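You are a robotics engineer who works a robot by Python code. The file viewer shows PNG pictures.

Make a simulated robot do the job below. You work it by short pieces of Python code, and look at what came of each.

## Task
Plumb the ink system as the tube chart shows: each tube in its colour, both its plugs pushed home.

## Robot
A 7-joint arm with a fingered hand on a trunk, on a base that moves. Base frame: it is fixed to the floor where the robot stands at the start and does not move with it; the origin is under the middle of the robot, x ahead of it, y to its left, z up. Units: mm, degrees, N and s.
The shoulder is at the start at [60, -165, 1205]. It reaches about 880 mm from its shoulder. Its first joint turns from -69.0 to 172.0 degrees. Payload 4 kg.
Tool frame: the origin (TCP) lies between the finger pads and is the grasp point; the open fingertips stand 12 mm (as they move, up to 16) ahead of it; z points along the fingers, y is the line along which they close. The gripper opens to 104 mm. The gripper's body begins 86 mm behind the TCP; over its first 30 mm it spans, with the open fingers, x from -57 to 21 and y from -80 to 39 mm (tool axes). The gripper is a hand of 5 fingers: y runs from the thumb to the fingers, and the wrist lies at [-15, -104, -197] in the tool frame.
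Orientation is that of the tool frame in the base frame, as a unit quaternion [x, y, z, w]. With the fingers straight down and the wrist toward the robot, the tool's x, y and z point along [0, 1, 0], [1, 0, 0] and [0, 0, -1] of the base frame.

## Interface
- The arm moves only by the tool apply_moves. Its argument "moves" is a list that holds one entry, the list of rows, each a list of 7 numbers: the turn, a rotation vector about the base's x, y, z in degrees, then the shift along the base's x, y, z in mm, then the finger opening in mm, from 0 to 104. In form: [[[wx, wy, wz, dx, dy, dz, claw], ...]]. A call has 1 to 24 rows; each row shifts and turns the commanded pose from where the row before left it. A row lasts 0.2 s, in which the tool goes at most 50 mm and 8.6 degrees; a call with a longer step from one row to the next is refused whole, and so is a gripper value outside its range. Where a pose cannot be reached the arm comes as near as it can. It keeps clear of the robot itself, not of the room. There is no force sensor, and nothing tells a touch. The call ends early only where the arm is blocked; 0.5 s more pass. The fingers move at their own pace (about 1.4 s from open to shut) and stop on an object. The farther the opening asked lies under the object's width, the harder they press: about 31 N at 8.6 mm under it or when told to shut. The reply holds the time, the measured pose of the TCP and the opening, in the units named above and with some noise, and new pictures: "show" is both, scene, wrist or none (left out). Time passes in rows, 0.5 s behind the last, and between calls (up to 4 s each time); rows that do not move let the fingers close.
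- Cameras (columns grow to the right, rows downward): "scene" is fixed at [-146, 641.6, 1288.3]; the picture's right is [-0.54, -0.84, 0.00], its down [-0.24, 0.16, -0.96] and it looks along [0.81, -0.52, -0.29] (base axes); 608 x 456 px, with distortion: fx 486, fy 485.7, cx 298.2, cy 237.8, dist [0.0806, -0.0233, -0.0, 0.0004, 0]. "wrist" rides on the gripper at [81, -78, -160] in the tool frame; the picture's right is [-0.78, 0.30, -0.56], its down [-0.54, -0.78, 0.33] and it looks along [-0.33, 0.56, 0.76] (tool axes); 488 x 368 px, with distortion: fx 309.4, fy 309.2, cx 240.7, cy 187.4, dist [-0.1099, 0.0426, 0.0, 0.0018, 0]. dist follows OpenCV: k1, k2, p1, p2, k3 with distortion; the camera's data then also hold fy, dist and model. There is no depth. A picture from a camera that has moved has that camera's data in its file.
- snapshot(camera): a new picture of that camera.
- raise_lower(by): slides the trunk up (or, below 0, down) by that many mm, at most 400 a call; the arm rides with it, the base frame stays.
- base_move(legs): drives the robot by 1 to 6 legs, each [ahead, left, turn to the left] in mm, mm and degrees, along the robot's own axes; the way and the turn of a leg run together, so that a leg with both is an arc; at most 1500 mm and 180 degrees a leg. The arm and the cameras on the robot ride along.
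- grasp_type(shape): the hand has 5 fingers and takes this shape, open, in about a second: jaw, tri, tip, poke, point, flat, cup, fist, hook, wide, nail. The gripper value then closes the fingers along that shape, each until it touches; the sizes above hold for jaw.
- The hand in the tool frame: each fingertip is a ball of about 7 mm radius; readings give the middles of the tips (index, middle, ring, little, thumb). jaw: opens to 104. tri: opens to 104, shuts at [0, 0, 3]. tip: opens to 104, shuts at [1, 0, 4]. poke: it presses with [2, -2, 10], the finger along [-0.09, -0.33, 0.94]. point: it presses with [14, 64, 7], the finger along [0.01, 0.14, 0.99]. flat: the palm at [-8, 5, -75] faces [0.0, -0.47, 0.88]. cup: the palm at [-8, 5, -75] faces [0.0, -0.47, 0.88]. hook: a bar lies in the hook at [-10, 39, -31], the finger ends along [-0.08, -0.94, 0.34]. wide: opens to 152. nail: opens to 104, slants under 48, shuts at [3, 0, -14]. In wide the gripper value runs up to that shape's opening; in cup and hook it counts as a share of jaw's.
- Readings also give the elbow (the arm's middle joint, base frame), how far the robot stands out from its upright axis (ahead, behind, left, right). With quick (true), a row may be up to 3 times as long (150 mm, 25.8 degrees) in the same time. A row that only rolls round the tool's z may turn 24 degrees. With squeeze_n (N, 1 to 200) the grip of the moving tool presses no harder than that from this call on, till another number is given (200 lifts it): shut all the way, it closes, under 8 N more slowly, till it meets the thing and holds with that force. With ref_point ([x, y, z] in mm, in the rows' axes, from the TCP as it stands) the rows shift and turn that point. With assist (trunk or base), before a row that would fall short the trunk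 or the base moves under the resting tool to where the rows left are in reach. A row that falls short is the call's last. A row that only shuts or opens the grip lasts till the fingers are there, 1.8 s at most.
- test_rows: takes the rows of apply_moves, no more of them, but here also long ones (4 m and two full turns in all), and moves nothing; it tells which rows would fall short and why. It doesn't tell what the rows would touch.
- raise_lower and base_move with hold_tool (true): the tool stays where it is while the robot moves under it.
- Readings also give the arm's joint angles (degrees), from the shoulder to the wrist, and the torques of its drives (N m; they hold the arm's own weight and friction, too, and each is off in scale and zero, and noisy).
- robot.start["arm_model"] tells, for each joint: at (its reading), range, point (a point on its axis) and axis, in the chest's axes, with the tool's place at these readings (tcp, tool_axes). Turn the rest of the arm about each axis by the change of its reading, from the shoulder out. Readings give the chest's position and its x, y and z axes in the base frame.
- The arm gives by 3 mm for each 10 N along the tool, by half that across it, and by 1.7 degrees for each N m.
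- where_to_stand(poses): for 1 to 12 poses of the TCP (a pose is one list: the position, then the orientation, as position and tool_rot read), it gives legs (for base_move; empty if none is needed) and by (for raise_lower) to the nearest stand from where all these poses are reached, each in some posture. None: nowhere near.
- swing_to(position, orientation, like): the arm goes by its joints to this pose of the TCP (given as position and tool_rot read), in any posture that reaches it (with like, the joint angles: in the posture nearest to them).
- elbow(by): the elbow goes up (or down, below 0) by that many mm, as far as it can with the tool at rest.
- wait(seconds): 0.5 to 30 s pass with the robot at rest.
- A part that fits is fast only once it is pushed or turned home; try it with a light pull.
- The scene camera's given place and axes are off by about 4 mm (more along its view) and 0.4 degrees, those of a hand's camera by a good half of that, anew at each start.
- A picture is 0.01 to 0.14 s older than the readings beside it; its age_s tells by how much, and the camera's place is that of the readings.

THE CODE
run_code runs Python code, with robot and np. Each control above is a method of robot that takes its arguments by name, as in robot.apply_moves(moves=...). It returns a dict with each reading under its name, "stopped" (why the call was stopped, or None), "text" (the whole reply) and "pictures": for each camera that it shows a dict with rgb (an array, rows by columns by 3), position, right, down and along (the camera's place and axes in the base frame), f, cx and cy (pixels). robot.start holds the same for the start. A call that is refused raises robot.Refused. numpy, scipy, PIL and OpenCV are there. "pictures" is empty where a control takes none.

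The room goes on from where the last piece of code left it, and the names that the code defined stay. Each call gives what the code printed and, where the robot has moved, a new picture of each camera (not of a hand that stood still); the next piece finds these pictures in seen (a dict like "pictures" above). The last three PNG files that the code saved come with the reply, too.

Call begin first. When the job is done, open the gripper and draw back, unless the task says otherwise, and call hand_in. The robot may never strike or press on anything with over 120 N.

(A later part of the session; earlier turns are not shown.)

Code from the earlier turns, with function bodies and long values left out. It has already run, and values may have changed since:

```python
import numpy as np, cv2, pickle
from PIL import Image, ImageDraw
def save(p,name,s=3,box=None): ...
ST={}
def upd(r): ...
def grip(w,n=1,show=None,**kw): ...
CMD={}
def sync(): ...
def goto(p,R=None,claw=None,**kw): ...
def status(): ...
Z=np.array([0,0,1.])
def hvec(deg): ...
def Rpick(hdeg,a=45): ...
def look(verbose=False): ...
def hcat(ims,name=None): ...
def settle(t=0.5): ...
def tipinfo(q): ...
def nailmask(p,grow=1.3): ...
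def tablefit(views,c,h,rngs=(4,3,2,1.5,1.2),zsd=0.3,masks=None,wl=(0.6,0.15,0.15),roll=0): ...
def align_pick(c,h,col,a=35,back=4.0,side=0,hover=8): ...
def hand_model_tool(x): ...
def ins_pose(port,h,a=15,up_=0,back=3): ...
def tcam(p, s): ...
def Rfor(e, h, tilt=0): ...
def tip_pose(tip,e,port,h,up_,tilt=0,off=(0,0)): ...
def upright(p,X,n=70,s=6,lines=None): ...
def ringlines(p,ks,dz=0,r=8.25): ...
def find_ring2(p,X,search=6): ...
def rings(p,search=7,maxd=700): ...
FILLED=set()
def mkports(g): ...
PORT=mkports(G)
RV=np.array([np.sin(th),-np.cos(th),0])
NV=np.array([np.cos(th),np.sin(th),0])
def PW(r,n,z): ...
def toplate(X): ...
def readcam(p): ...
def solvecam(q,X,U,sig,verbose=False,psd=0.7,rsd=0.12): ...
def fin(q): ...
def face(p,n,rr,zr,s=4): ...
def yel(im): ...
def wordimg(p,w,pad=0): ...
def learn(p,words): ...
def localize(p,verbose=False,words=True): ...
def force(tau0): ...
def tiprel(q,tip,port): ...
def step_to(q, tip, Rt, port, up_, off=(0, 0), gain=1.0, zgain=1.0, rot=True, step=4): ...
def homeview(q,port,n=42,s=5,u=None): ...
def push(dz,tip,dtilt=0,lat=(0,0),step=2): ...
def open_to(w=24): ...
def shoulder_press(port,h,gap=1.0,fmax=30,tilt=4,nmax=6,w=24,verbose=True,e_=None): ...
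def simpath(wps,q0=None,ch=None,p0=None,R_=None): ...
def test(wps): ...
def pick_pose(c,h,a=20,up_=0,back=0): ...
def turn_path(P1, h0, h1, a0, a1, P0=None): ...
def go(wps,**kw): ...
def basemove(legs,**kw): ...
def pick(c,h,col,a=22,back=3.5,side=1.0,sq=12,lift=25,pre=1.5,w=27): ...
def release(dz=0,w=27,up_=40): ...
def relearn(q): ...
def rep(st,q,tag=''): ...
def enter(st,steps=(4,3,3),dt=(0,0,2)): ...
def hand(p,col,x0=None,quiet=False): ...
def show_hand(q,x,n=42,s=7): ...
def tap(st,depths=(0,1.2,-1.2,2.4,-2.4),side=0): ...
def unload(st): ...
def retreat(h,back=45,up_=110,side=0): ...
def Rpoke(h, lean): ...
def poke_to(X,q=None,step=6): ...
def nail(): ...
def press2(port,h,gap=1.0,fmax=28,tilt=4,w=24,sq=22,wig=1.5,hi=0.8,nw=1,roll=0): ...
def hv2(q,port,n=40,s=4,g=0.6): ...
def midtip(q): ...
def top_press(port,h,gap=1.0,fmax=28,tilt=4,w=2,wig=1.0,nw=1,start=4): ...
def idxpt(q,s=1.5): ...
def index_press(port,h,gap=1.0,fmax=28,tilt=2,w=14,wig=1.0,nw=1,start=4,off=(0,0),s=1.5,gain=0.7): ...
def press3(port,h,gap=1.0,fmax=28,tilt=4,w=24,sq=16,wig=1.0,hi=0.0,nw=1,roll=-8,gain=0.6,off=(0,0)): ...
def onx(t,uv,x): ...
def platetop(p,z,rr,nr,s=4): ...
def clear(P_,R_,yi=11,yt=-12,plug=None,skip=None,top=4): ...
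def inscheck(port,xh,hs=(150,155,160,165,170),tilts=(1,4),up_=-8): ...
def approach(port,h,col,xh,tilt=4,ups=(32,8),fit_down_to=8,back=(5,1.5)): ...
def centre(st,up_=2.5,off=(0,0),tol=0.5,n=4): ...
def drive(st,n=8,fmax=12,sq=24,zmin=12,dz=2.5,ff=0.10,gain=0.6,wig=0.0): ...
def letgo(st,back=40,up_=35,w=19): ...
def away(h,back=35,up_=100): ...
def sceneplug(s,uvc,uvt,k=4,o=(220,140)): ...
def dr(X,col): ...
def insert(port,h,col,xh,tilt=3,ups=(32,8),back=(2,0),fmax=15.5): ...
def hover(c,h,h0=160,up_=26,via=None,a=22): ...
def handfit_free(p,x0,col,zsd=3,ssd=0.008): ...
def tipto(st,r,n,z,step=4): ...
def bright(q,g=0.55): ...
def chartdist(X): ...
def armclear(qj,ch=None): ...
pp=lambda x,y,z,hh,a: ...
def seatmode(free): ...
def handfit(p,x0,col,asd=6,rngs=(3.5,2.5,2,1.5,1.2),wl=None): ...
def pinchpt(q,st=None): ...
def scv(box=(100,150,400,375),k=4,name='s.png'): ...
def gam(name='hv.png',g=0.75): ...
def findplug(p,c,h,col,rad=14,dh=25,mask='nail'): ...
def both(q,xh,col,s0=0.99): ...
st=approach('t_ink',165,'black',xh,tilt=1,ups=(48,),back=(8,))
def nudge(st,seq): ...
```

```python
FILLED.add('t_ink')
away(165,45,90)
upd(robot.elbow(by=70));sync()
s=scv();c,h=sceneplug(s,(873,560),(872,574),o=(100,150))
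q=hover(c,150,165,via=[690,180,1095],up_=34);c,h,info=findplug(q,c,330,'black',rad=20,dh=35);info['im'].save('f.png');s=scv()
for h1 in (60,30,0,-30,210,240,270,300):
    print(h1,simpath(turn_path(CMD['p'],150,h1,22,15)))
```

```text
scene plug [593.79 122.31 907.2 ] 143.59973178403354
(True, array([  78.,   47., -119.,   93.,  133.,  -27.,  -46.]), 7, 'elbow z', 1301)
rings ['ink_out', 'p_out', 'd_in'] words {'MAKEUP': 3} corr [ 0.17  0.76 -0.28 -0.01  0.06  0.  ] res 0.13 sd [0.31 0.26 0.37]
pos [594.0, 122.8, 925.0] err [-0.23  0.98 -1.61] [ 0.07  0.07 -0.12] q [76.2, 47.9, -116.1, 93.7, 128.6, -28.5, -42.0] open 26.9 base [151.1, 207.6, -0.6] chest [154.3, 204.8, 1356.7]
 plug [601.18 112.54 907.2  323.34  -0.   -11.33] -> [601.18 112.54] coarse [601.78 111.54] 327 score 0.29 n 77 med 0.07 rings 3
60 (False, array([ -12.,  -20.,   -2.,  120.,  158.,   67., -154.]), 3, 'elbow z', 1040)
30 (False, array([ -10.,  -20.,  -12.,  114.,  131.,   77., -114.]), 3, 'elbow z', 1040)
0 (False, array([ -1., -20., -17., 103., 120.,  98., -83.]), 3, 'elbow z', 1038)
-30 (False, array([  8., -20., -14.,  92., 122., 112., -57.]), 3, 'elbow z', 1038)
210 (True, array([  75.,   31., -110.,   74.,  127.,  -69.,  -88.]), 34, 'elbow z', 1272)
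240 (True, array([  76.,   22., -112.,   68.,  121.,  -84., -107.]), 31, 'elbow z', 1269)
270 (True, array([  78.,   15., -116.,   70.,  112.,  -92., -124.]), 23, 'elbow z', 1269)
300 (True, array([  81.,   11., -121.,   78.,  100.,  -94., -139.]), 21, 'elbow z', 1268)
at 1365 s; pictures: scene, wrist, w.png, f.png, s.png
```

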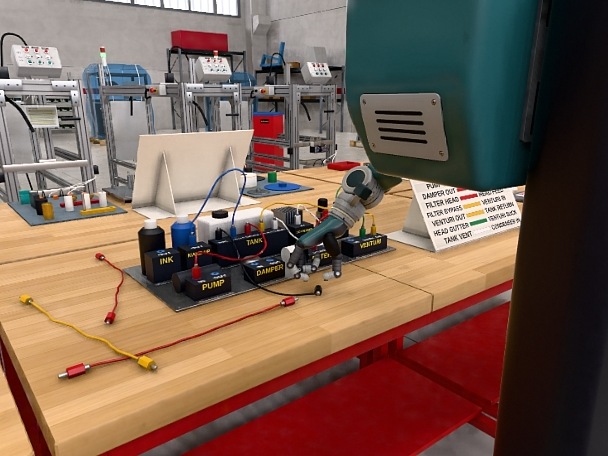

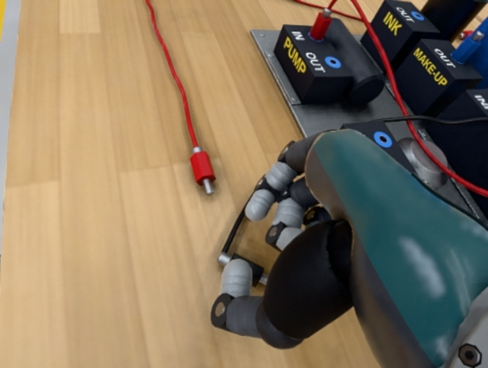

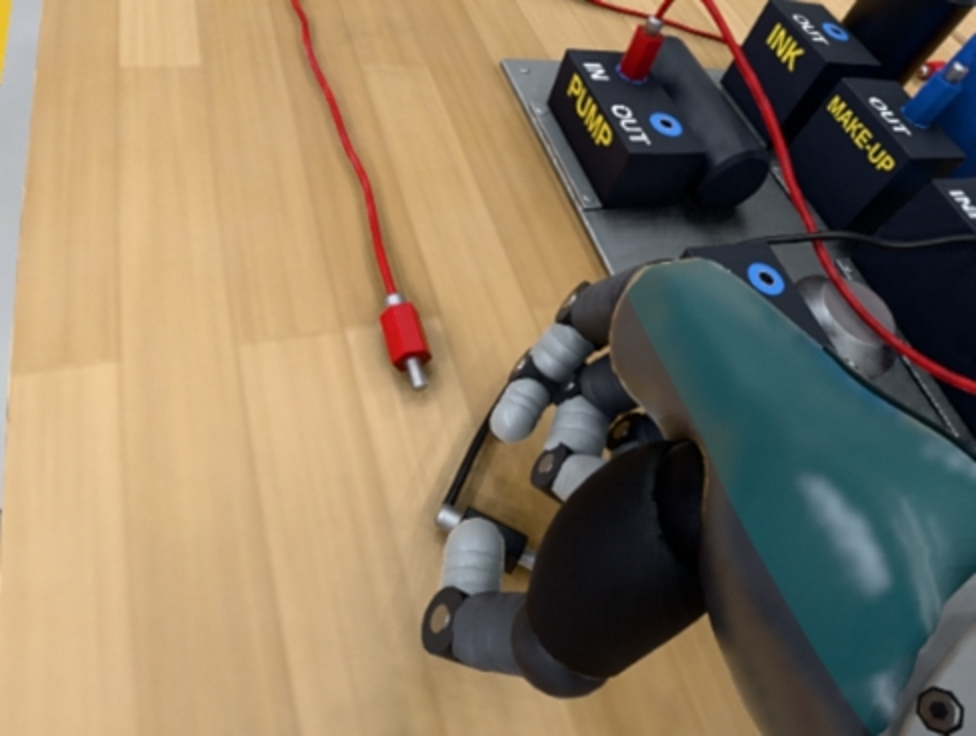

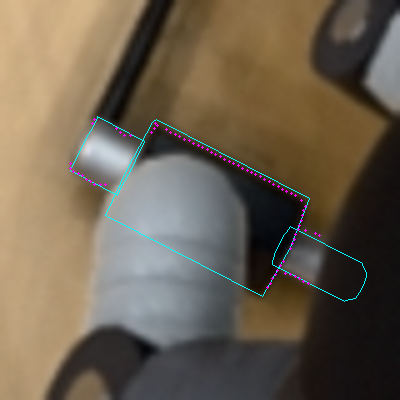

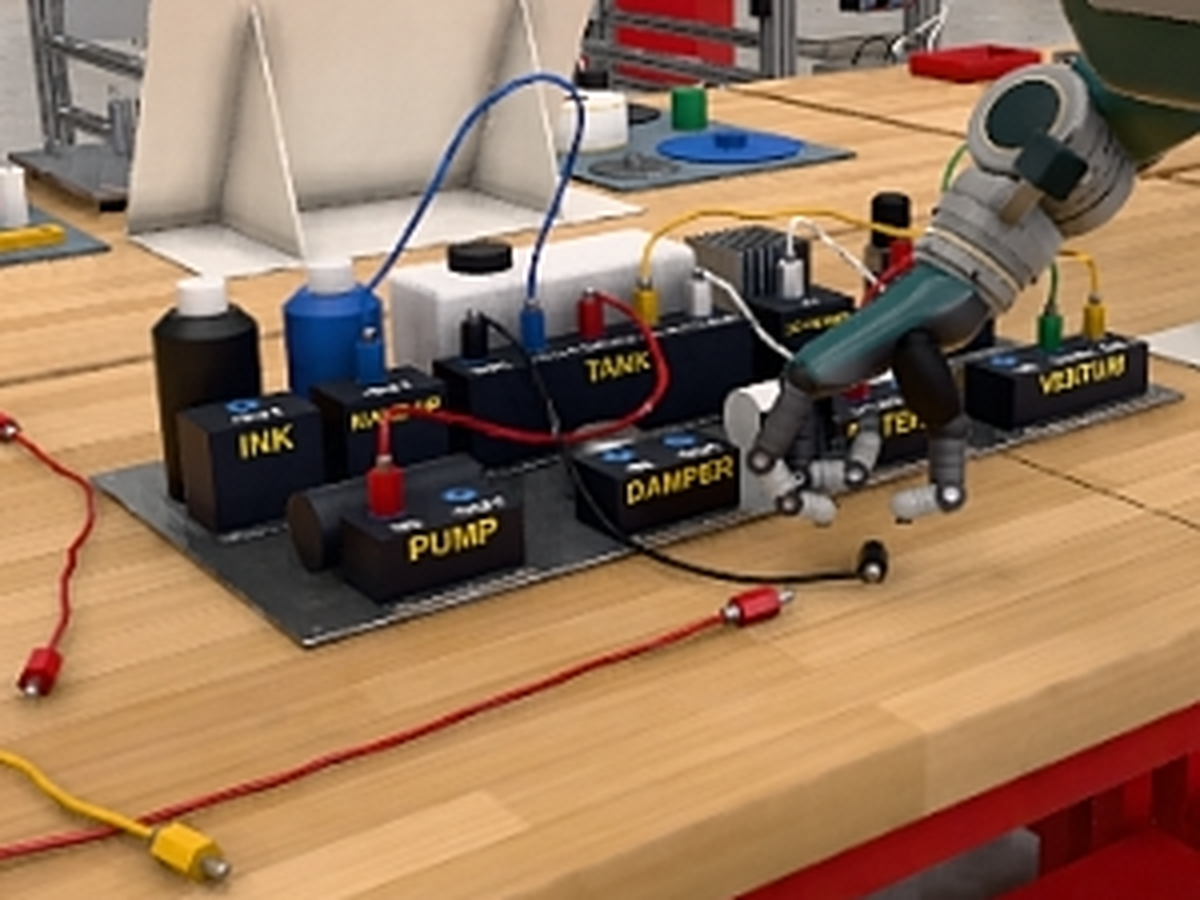

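```python
Ph,Rh=pick_pose(c,h,20,30,3.5)
P1=np.r_[c[:2],955.]
wps=[(np.r_[CMD['p'][:2],950.],CMD['R'])]+turn_path(P1,150,h,22,20,np.r_[CMD['p'][:2],950.])+[(Ph,Rh)]
print(simpath(wps),simpath(wps+[(Ph-Z*30,Rh)]));print(test(wps+[(Ph-Z*30,Rh)]))
print(ST['arm_model'] if 'arm_model' in ST else [j['range'] for j in robot.start['arm_model']['joints']] if 'joints' in robot.start['arm_model'] else robot.start['arm_model'])
```

```text
(True, array([  83.,    9., -128.,   87.,   87.,  -92., -145.]), 18, 'elbow z', 1282) (True, array([  80.,    7., -129.,   83.,   85.,  -90., -146.]), 18, 'elbow z', 1282)
every row is in reach
{'at': [117.85, 13.16, -73.9, 116.88, -91.86, 106.46, -77.83], 'range': [[-66.0, 170.0], [-23.0, 147.0], [-147.0, 147.0], [2.0, 144.0], [-164.0, 164.0], [-115.0, 115.0], [-172.0, 172.0]], 'point': [[57.3, -93.7, 0.1], [57.3, -163.7, 0.2], [145.0, -186.9, 46.8], [350.9, -222.3, 162.6], [332.8, -121.8, 184.3], [260.5, 82.2, 206.6], [293.7, 82.1, 162.8]], 'axis': [[0.0, -1.0, 0.0011], [0.4692, -0.001, -0.8831], [0.8599, -0.2273, 0.4571], [-0.5065, -0.2691, 0.8191], [-0.3324, 0.9376, 0.1024], [-0.7787, -0.2115, -0.5907], [0.6045, -0.0009, -0.7966]], 'slides': [False, False, False, False, False, False, False], 'tcp': [365.6, 96.9, 9.7], 'tool_axes': [[0.0, 1.0, -0.0011], [1.0, 0.0, 0.0034], [0.0034, -0.0011, -1.0]]}
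at 1365 s; pictures: scene, wrist
```

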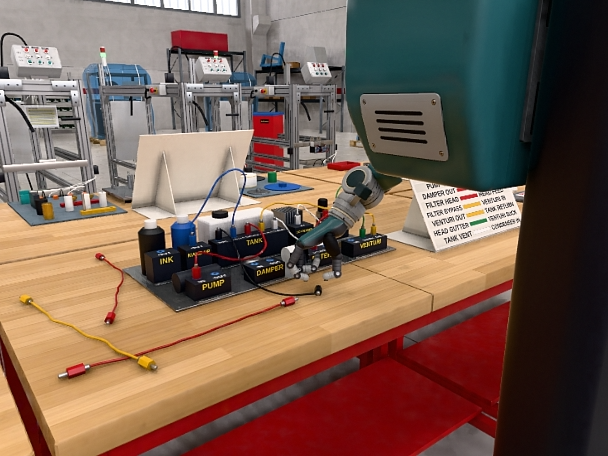

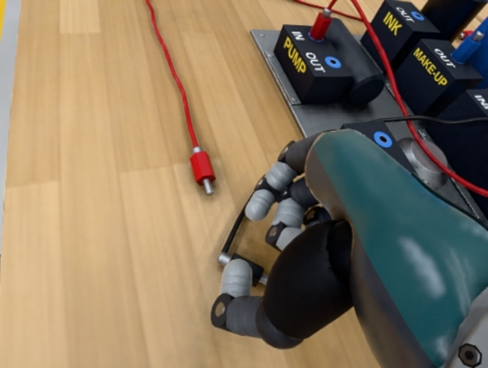

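```python
go(wps,step=25,astep=7);settle(0.5);status()
q=look(True);c,h,info=findplug(q,c,h,'black',rad=14,dh=15);info['im'].save('f.png');save(q,'w.png',2);s=scv()
```

```text
pos [595.4, 115.2, 921.4] err [-4.99  1.82 -1.12] [-0.01 -0.17 -0.53] q [81.5, 10.1, -124.7, 88.7, 84.7, -95.2, -143.4] open 26.9 base [151.1, 207.6, -0.6] chest [156.9, 206.7, 1354.1]
 plug [601.39 113.56 907.17 322.81  -0.03   6.4 ] -> [601.4  113.57] coarse [601.8  114.47] 320 score 0.57 n 111 med 0.14 rings 0
at 1374 s; pictures: scene, wrist, f.png, w.png, s.png
```

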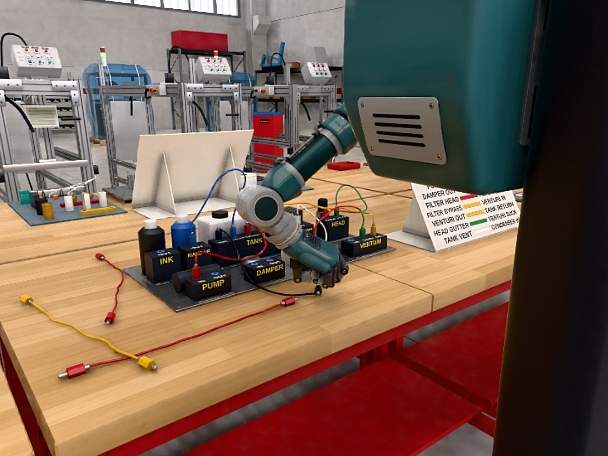

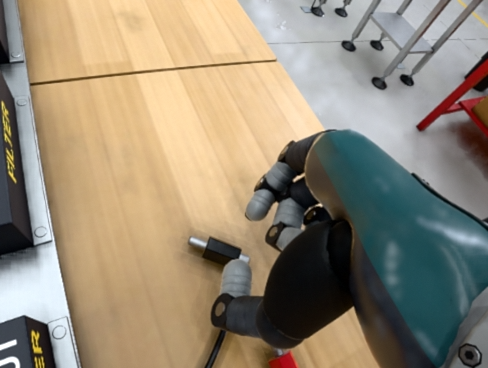

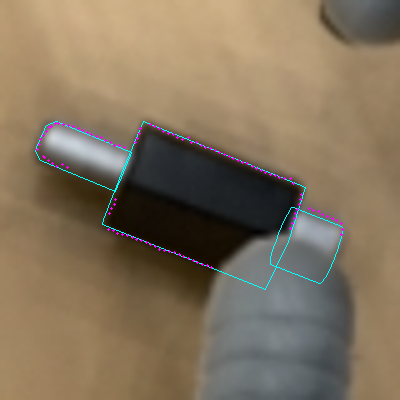

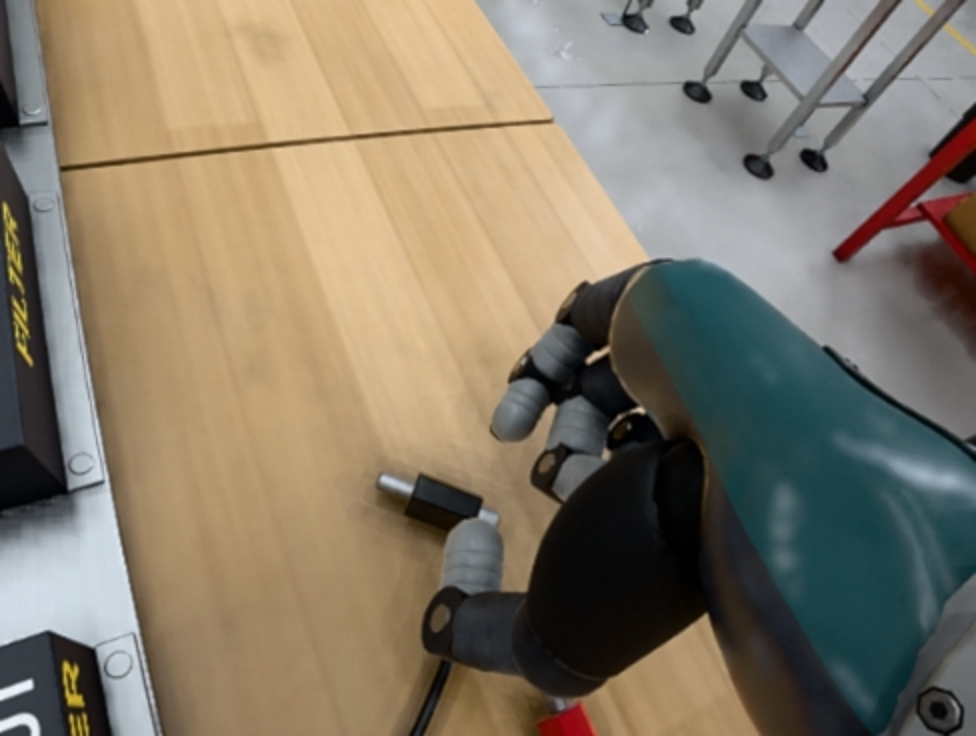

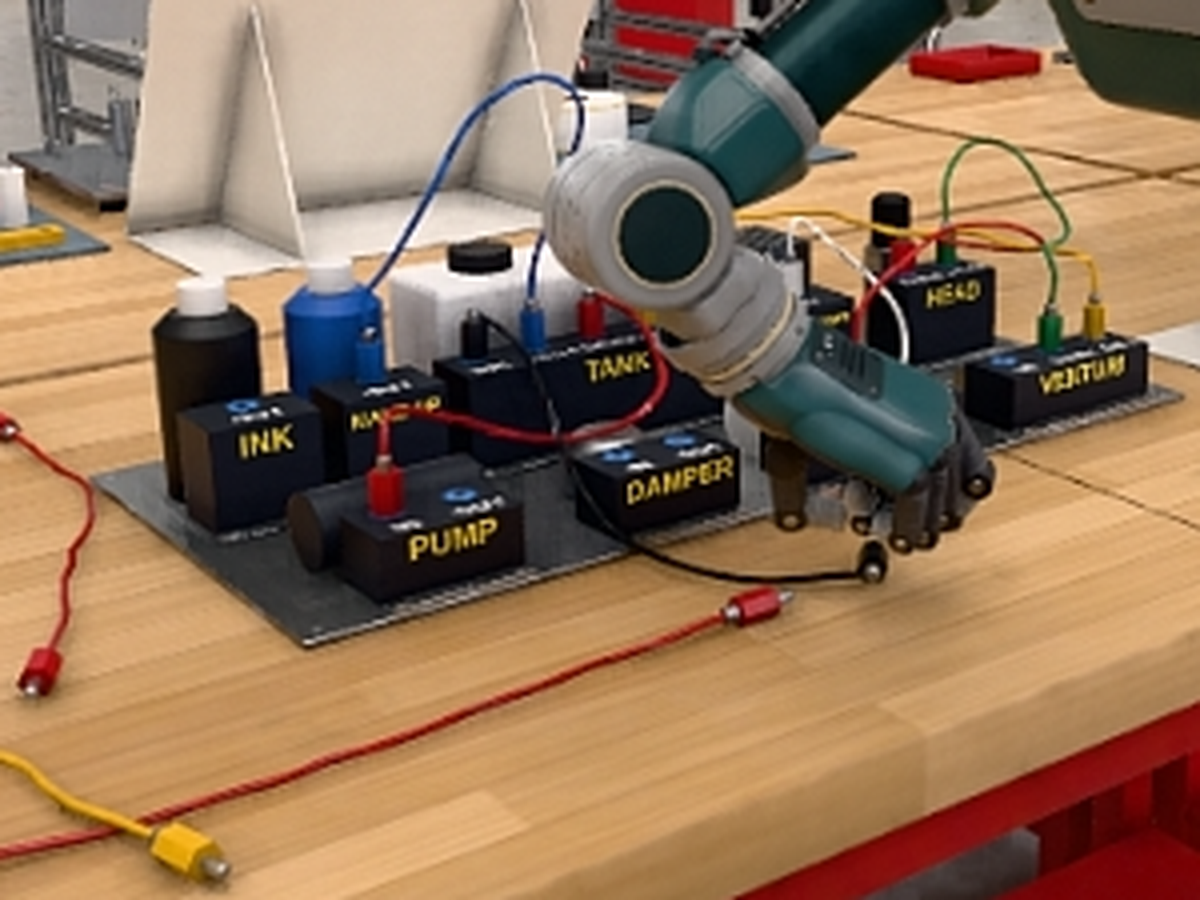

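```python
xh,ih,h=pick(c,h,'black',a=21,pre=1.0,back=3.0)
o=both(look(),xh,'black',0.985);s=scv()
```

```text
plug [601.39 113.56 907.16 322.91  -0.03   6.47] -> [601.4  113.57] coarse [602.25 114.05] 318 score 0.58 n 114 med 0.15 rings 0
 plug [601.13 111.7  904.48 322.86  -0.01   3.02] -> [602.08 112.52] coarse [602.6  113.27] 319 score 0.48 n 124 med 0.09 rings 0
 down: e [ 0.99  0.22 -1.13] F [ 0.5  -0.41  1.14]
 down: e [ 0.79  0.02 -0.73] F [0.55 0.08 6.09]
 shut: open 13.0 idx [  4.5  13.1 -14.9] thb [  3.3 -13.  -17.2] dist 26.2
 lifted: open 10.8 idx [  3.9  12.  -13.8] thb [  3.3 -13.1 -16.1] dist 25.2
 hand: c [  4.28  -0.23 -10.5 ] ang [15.34 -0.84  1.45] s 0.978 tip [25.64 -0.56 -4.64] near [ -0.22 -10.77] ymid -0.5 n 110 med 0.06 cost 10
 hand: c [  4.3   -0.24 -10.48] ang [16.09 -0.34  1.92] s 0.983 tip [25.68 -0.37 -4.32] near [ -0.23 -10.77] ymid -0.5 n 108 med 0.09 cost 15
 hand: c [  4.4   -0.34 -10.68] ang [16.29 -0.25  2.01] s 0.982 tip [25.75 -0.43 -4.44] near [ -0.33 -11.  ] ymid -0.5 n 109 med 0.09 cost 16
at 1380 s; pictures: scene, wrist, pick.png, s.png
```

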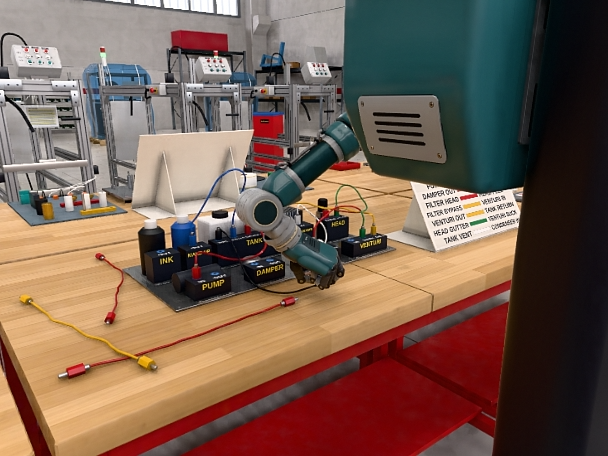

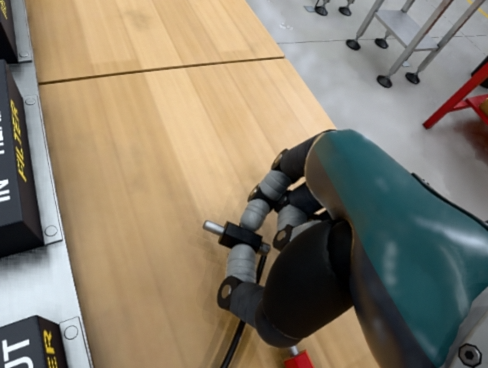

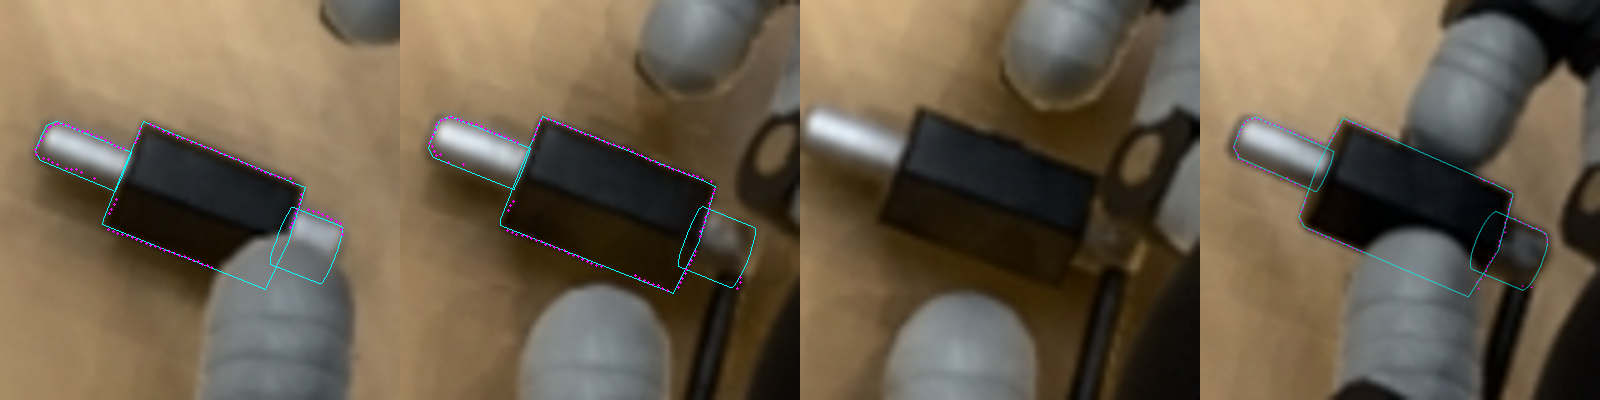

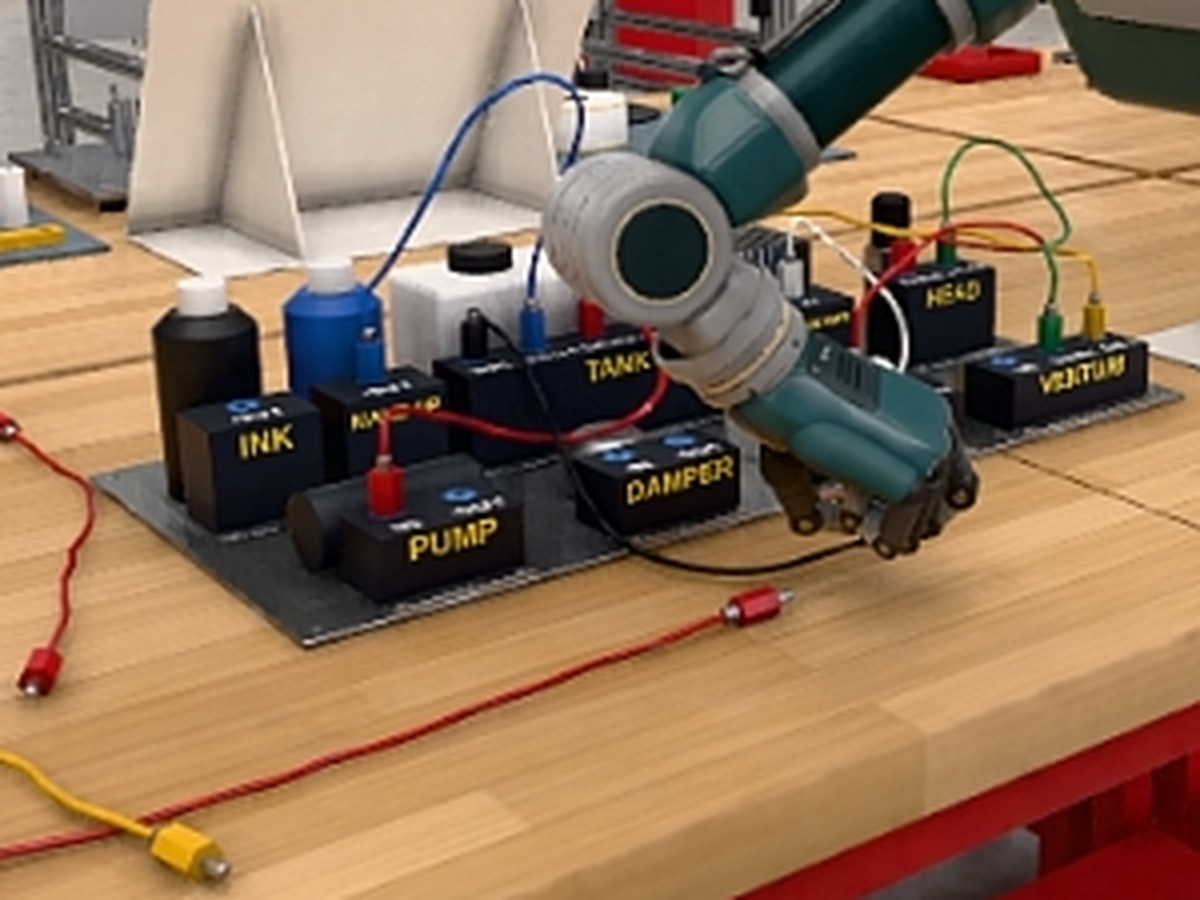

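```python
grip(0,2,squeeze_n=18)
hI=156;port='ink_out'
P0=CMD['p']+[8,8,45];P1=np.array([615,150,1030.])
wps=[(P0,CMD['R'])]+turn_path(P1,h,160,21,25,P0)+[(np.array([650,230,1190.]),Rpick(160,35)),(np.array([705,390,1175.]),Rpick(hI,25)),(np.array([765,480,1105.]),Rpick(hI,0)),(np.array([785,480,1080.]),Rfor(ih['e'],hI,8))]
print(simpath(wps))
go(wps,step=25,astep=6);settle(0.5);status()
q=look(True);print(tipinfo(q));x2,i2=hand(q,'black',xh);i2['ims'][0].save('f.png');save(q,'w.png',2);s=scv((50,120,350,345))
inscheck(port,xh,hs=(150,155,160,165),tilts=(2,5))
```

```text
(True, array([  84.,  -20., -119.,   63.,   14.,  -62.,   36.]), 3, 'elbow z', 1279)
pos [783.7, 480.9, 1079.5] err [-1.3  0.9 -0.5] [ 0.54 -0.01  0.01] q [96.6, -24.3, -129.3, 67.1, 26.8, -59.5, 46.4] open 10.5 base [151.1, 207.6, -0.6] chest [156.0, 208.1, 1327.2]
rings ['ink_out'] words {'INK': 1} corr [ 0.09 -0.29  0.74 -0.05 -0.03 -0.02] res 0.05 sd [0.6  0.44 0.46]
open 10.5 idx [  3.3  12.3 -13.9] thb [  3.4 -11.7 -15.4] dist 24.0
 hand: c [  4.45  -0.39 -10.14] ang [18.8   5.48  2.57] s 1.015 tip [26.1   1.8  -2.76] near [ -0.51 -10.53] ymid 0.3 n 108 med 0.04 cost 8
150 2 cam [-47. -40. 950.] [(2.6, 'iDIP', 'inkb'), (3.2, 'itip', 'inkb'), (4.8, 'mPIP', 'inkb'), (6.7, 'ptop', 'inkb')]
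150 5 cam [-47. -40. 958.] [(1.5, 'iDIP', 'inkb'), (2.2, 'itip', 'inkb'), (2.7, 'mPIP', 'inkb'), (5.3, 'ptop', 'inkb')]
155 2 cam [-31. -42. 950.] [(4.2, 'itip', 'inkb'), (4.8, 'iDIP', 'inkb'), (6.7, 'ptop', 'inkb'), (7.2, 'mPIP', 'inkb')]
155 5 cam [-31. -42. 958.] [(3.0, 'itip', 'inkb'), (3.6, 'iDIP', 'inkb'), (5.1, 'mPIP', 'inkb'), (5.2, 'ptop', 'inkb')]
160 2 cam [-15. -42. 950.] [(5.1, 'itip', 'inkb'), (6.6, 'ptop', 'inkb'), (7.0, 'iDIP', 'inkb'), (9.7, 'itip', 'INK')]
160 5 cam [-16. -43. 958.] [(3.9, 'itip', 'inkb'), (5.1, 'ptop', 'inkb'), (5.7, 'iDIP', 'inkb'), (7.5, 'mPIP', 'inkb')]
165 2 cam [  0. -42. 950.] [(6.1, 'itip', 'inkb'), (6.6, 'ptop', 'inkb'), (9.2, 'iDIP', 'inkb'), (9.7, 'itip', 'INK')]
165 5 cam [  0. -42. 958.] [(4.8, 'itip', 'inkb'), (5.0, 'ptop', 'inkb'), (7.9, 'fer', 'inkb'), (7.9, 'iDIP', 'inkb')]
at 1396 s; pictures: scene, wrist, f.png, w.png, s.png
```

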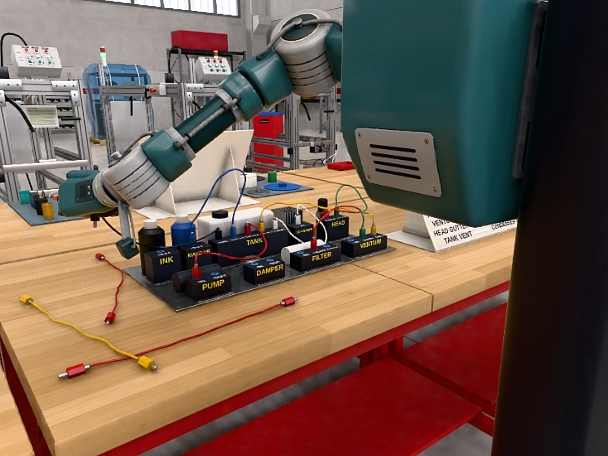

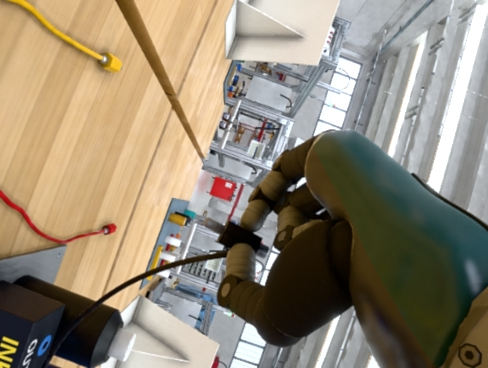

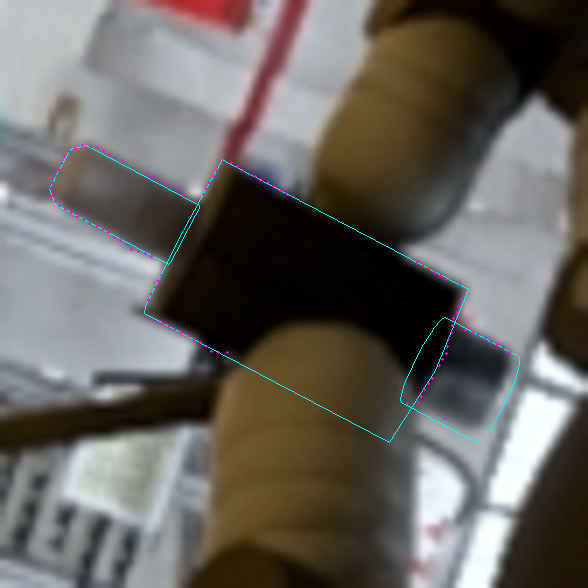

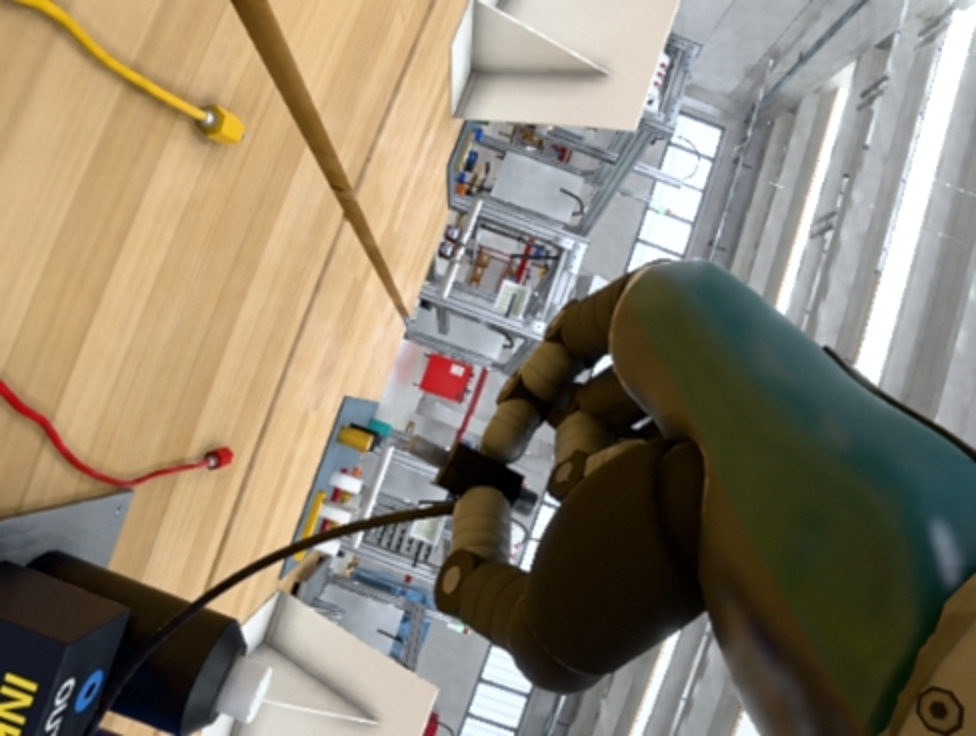

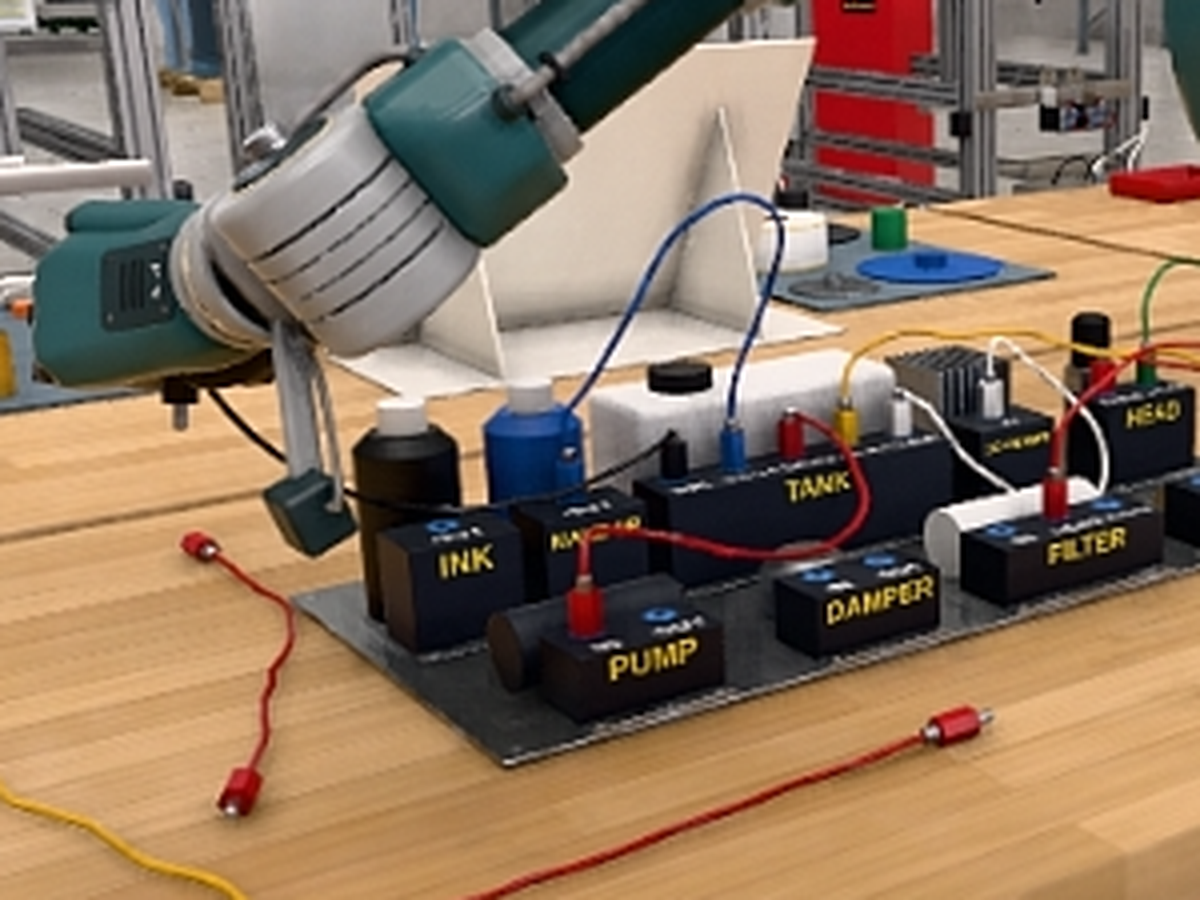

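```python
Pa=PORT[port]+hvec(hI)*65;Pa[2]=1045
go([(Pa,Rfor(ih['e'],hI,6))],step=20);settle(0.5)
xh=x2.copy();xh[3]=17.5
st=approach(port,hI,'black',xh,tilt=4,ups=(32,),back=(8,));q=st['q'];save(q,'w.png',2);s=scv((50,120,350,345))
```

```text
hand: c [  4.54  -0.28 -10.16] ang [13.59  2.78  0.53] s 0.984 tip [26.16  0.8  -4.93] near [ -0.34 -10.46] ymid 0.3 n 71 med 0.04 cost 7
 up 32 tip [-0.49 -8.59 32.15] lean r,n [1.3 8.1] nr 0 nw 4 corr [-0.07 -0.3  -0.12] cam [ -26.56  -50.64 1009.95]
 clear [(1.9, 'itip', 'inkb'), (2.7, 'iDIP', 'inkb'), (3.1, 'ptop', 'inkb'), (4.0, 'mPIP', 'inkb')]
at 1402 s; pictures: scene, wrist, app.png, w.png, s.png
```

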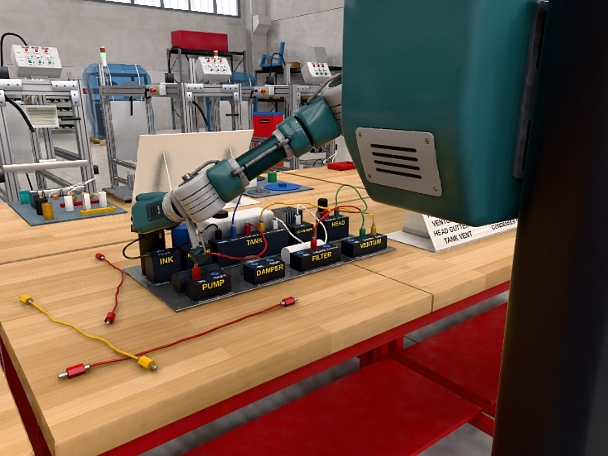

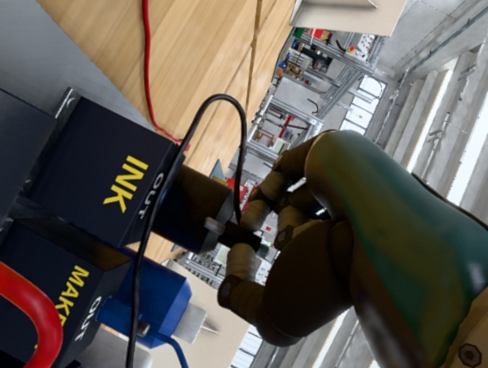

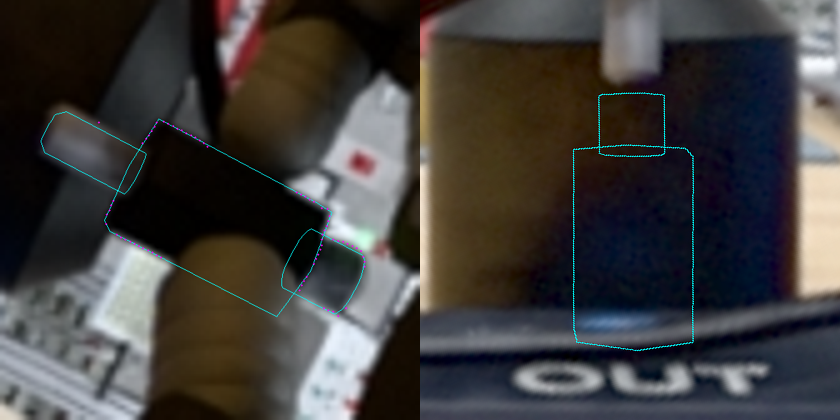

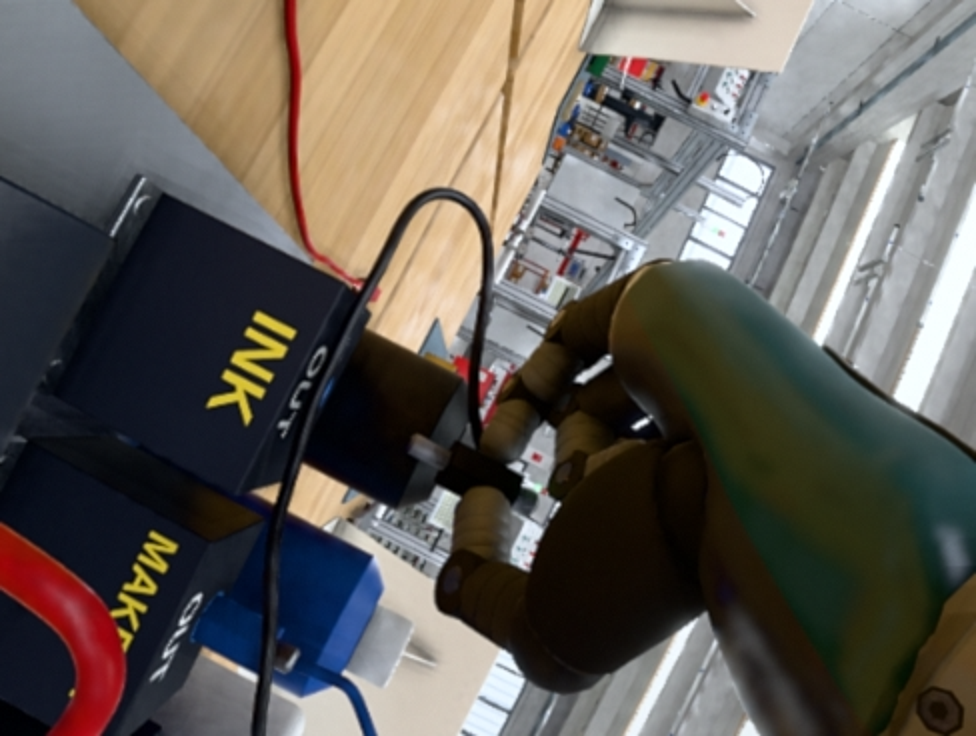

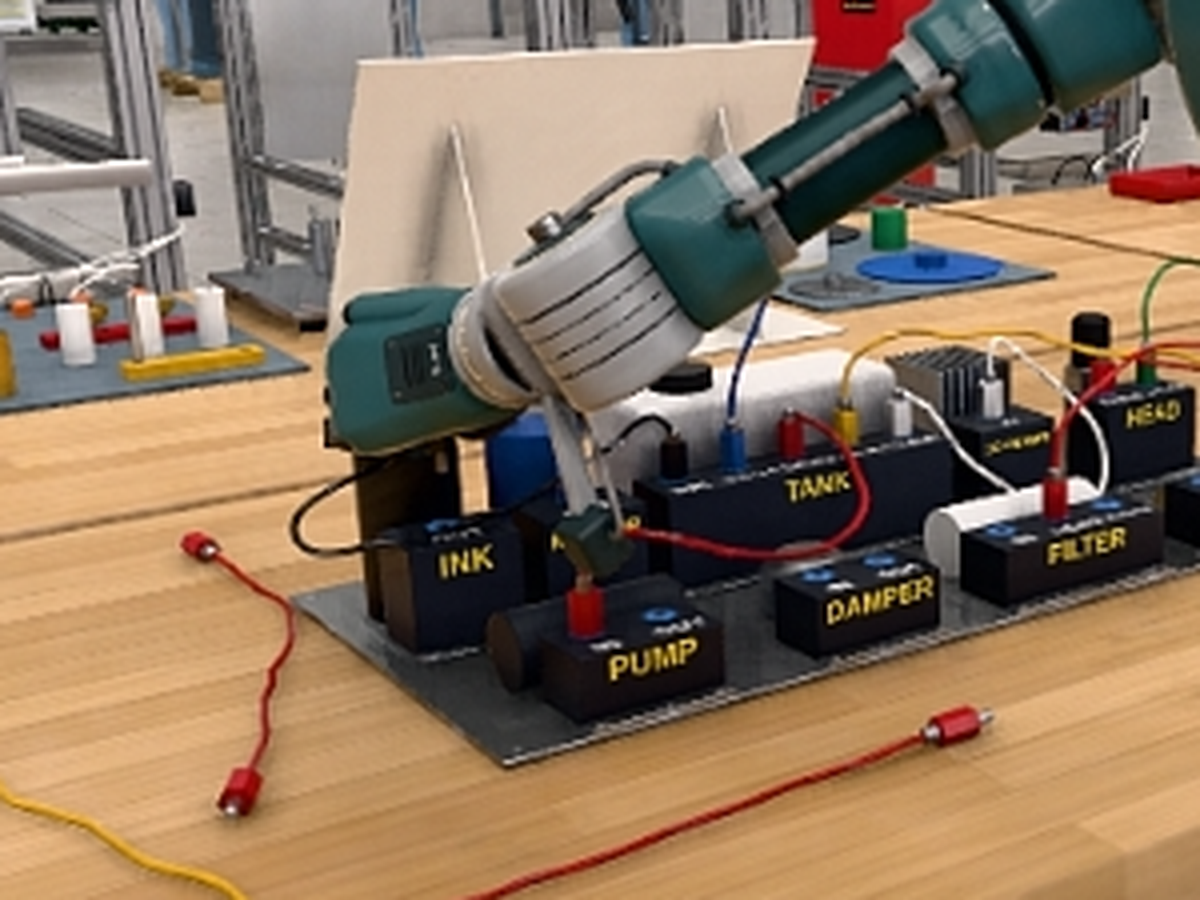

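```python
ims=[]
for r_,n_,z_ in ((-3,-55,42),(-3,-55,8)):
    tipto(st,r_,n_,z_);q=look();ims.append(Image.fromarray(q['rgb']))
hcat(ims,'f.png');s=scv((50,120,350,345))
```

```text
tip [ -2.11 -56.48  42.5 ] nw 3 nr 0 cam [ -28.22  -98.52 1020.31]
tip [ -4.11 -54.95   7.59] nw 4 nr 0 cam [-30.23 -97.   985.39]
at 1408 s; pictures: scene, wrist, f.png, s.png
```

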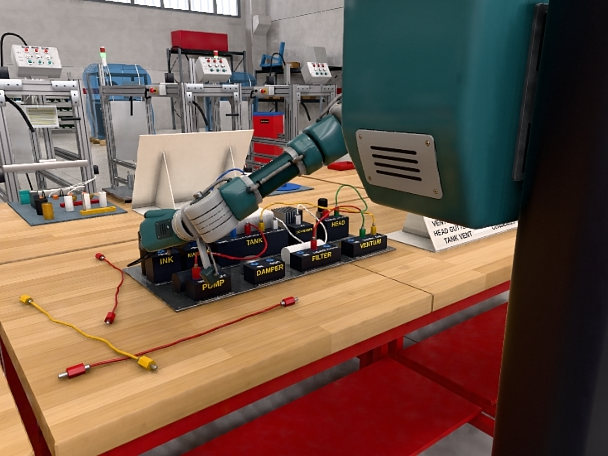

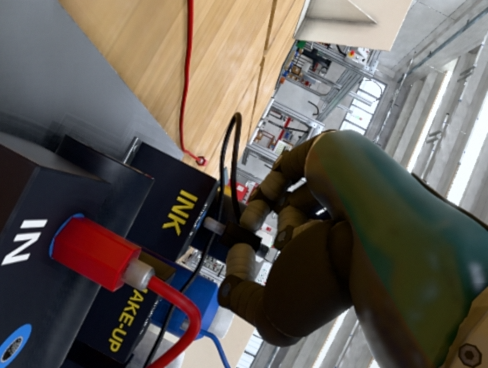

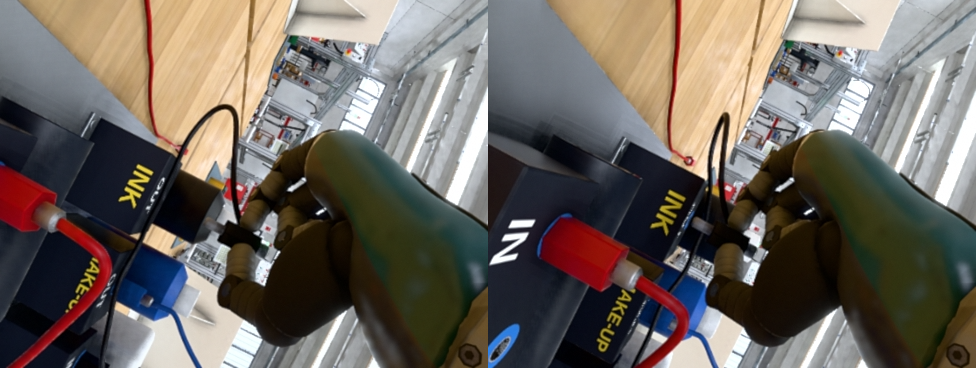

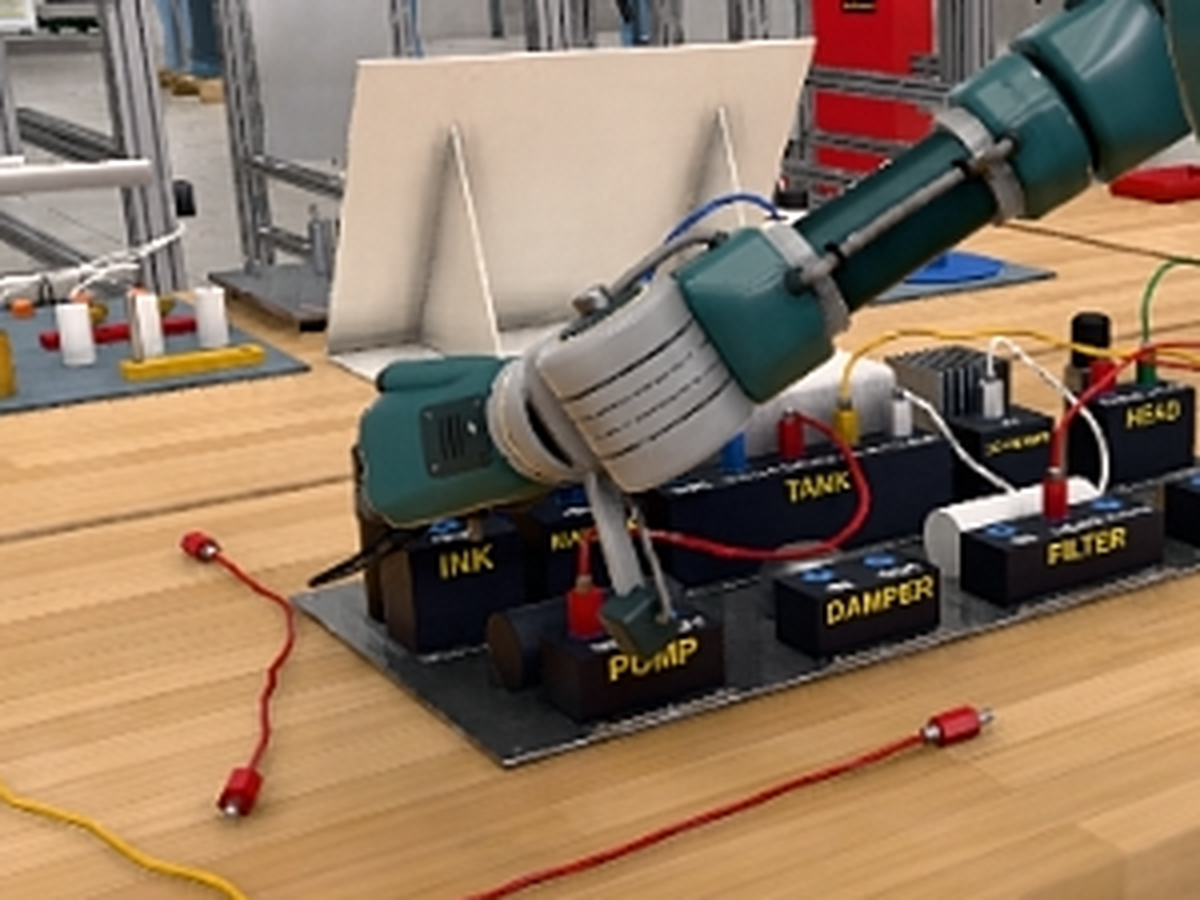

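```python
c0=CMD['p'].copy()
go([(c0+Z*50,CMD['R']),(c0+Z*150-NV*55+RV*10,CMD['R'])],step=20);settle(1.0)
q=look(True);save(q,'w.png',2);s=scv((50,120,350,345));status()
```

```text
rings ['ink_out'] words {'INK': 2, 'MAKEUP': 2} corr [-0.03 -0.31 -0.09  0.    0.01 -0.07] res 0.1 sd [0.47 0.38 0.35]
pos [758.2, 331.6, 1147.7] err [-1.32  2.32  3.19] [0.27 0.06 0.1 ] q [93.6, 7.6, -109.3, 101.7, 16.0, -73.7, 23.5] open 10.1 base [151.1, 207.6, -0.6] chest [155.1, 207.1, 1334.9]
at 1411 s; pictures: scene, wrist, w.png, s.png
```

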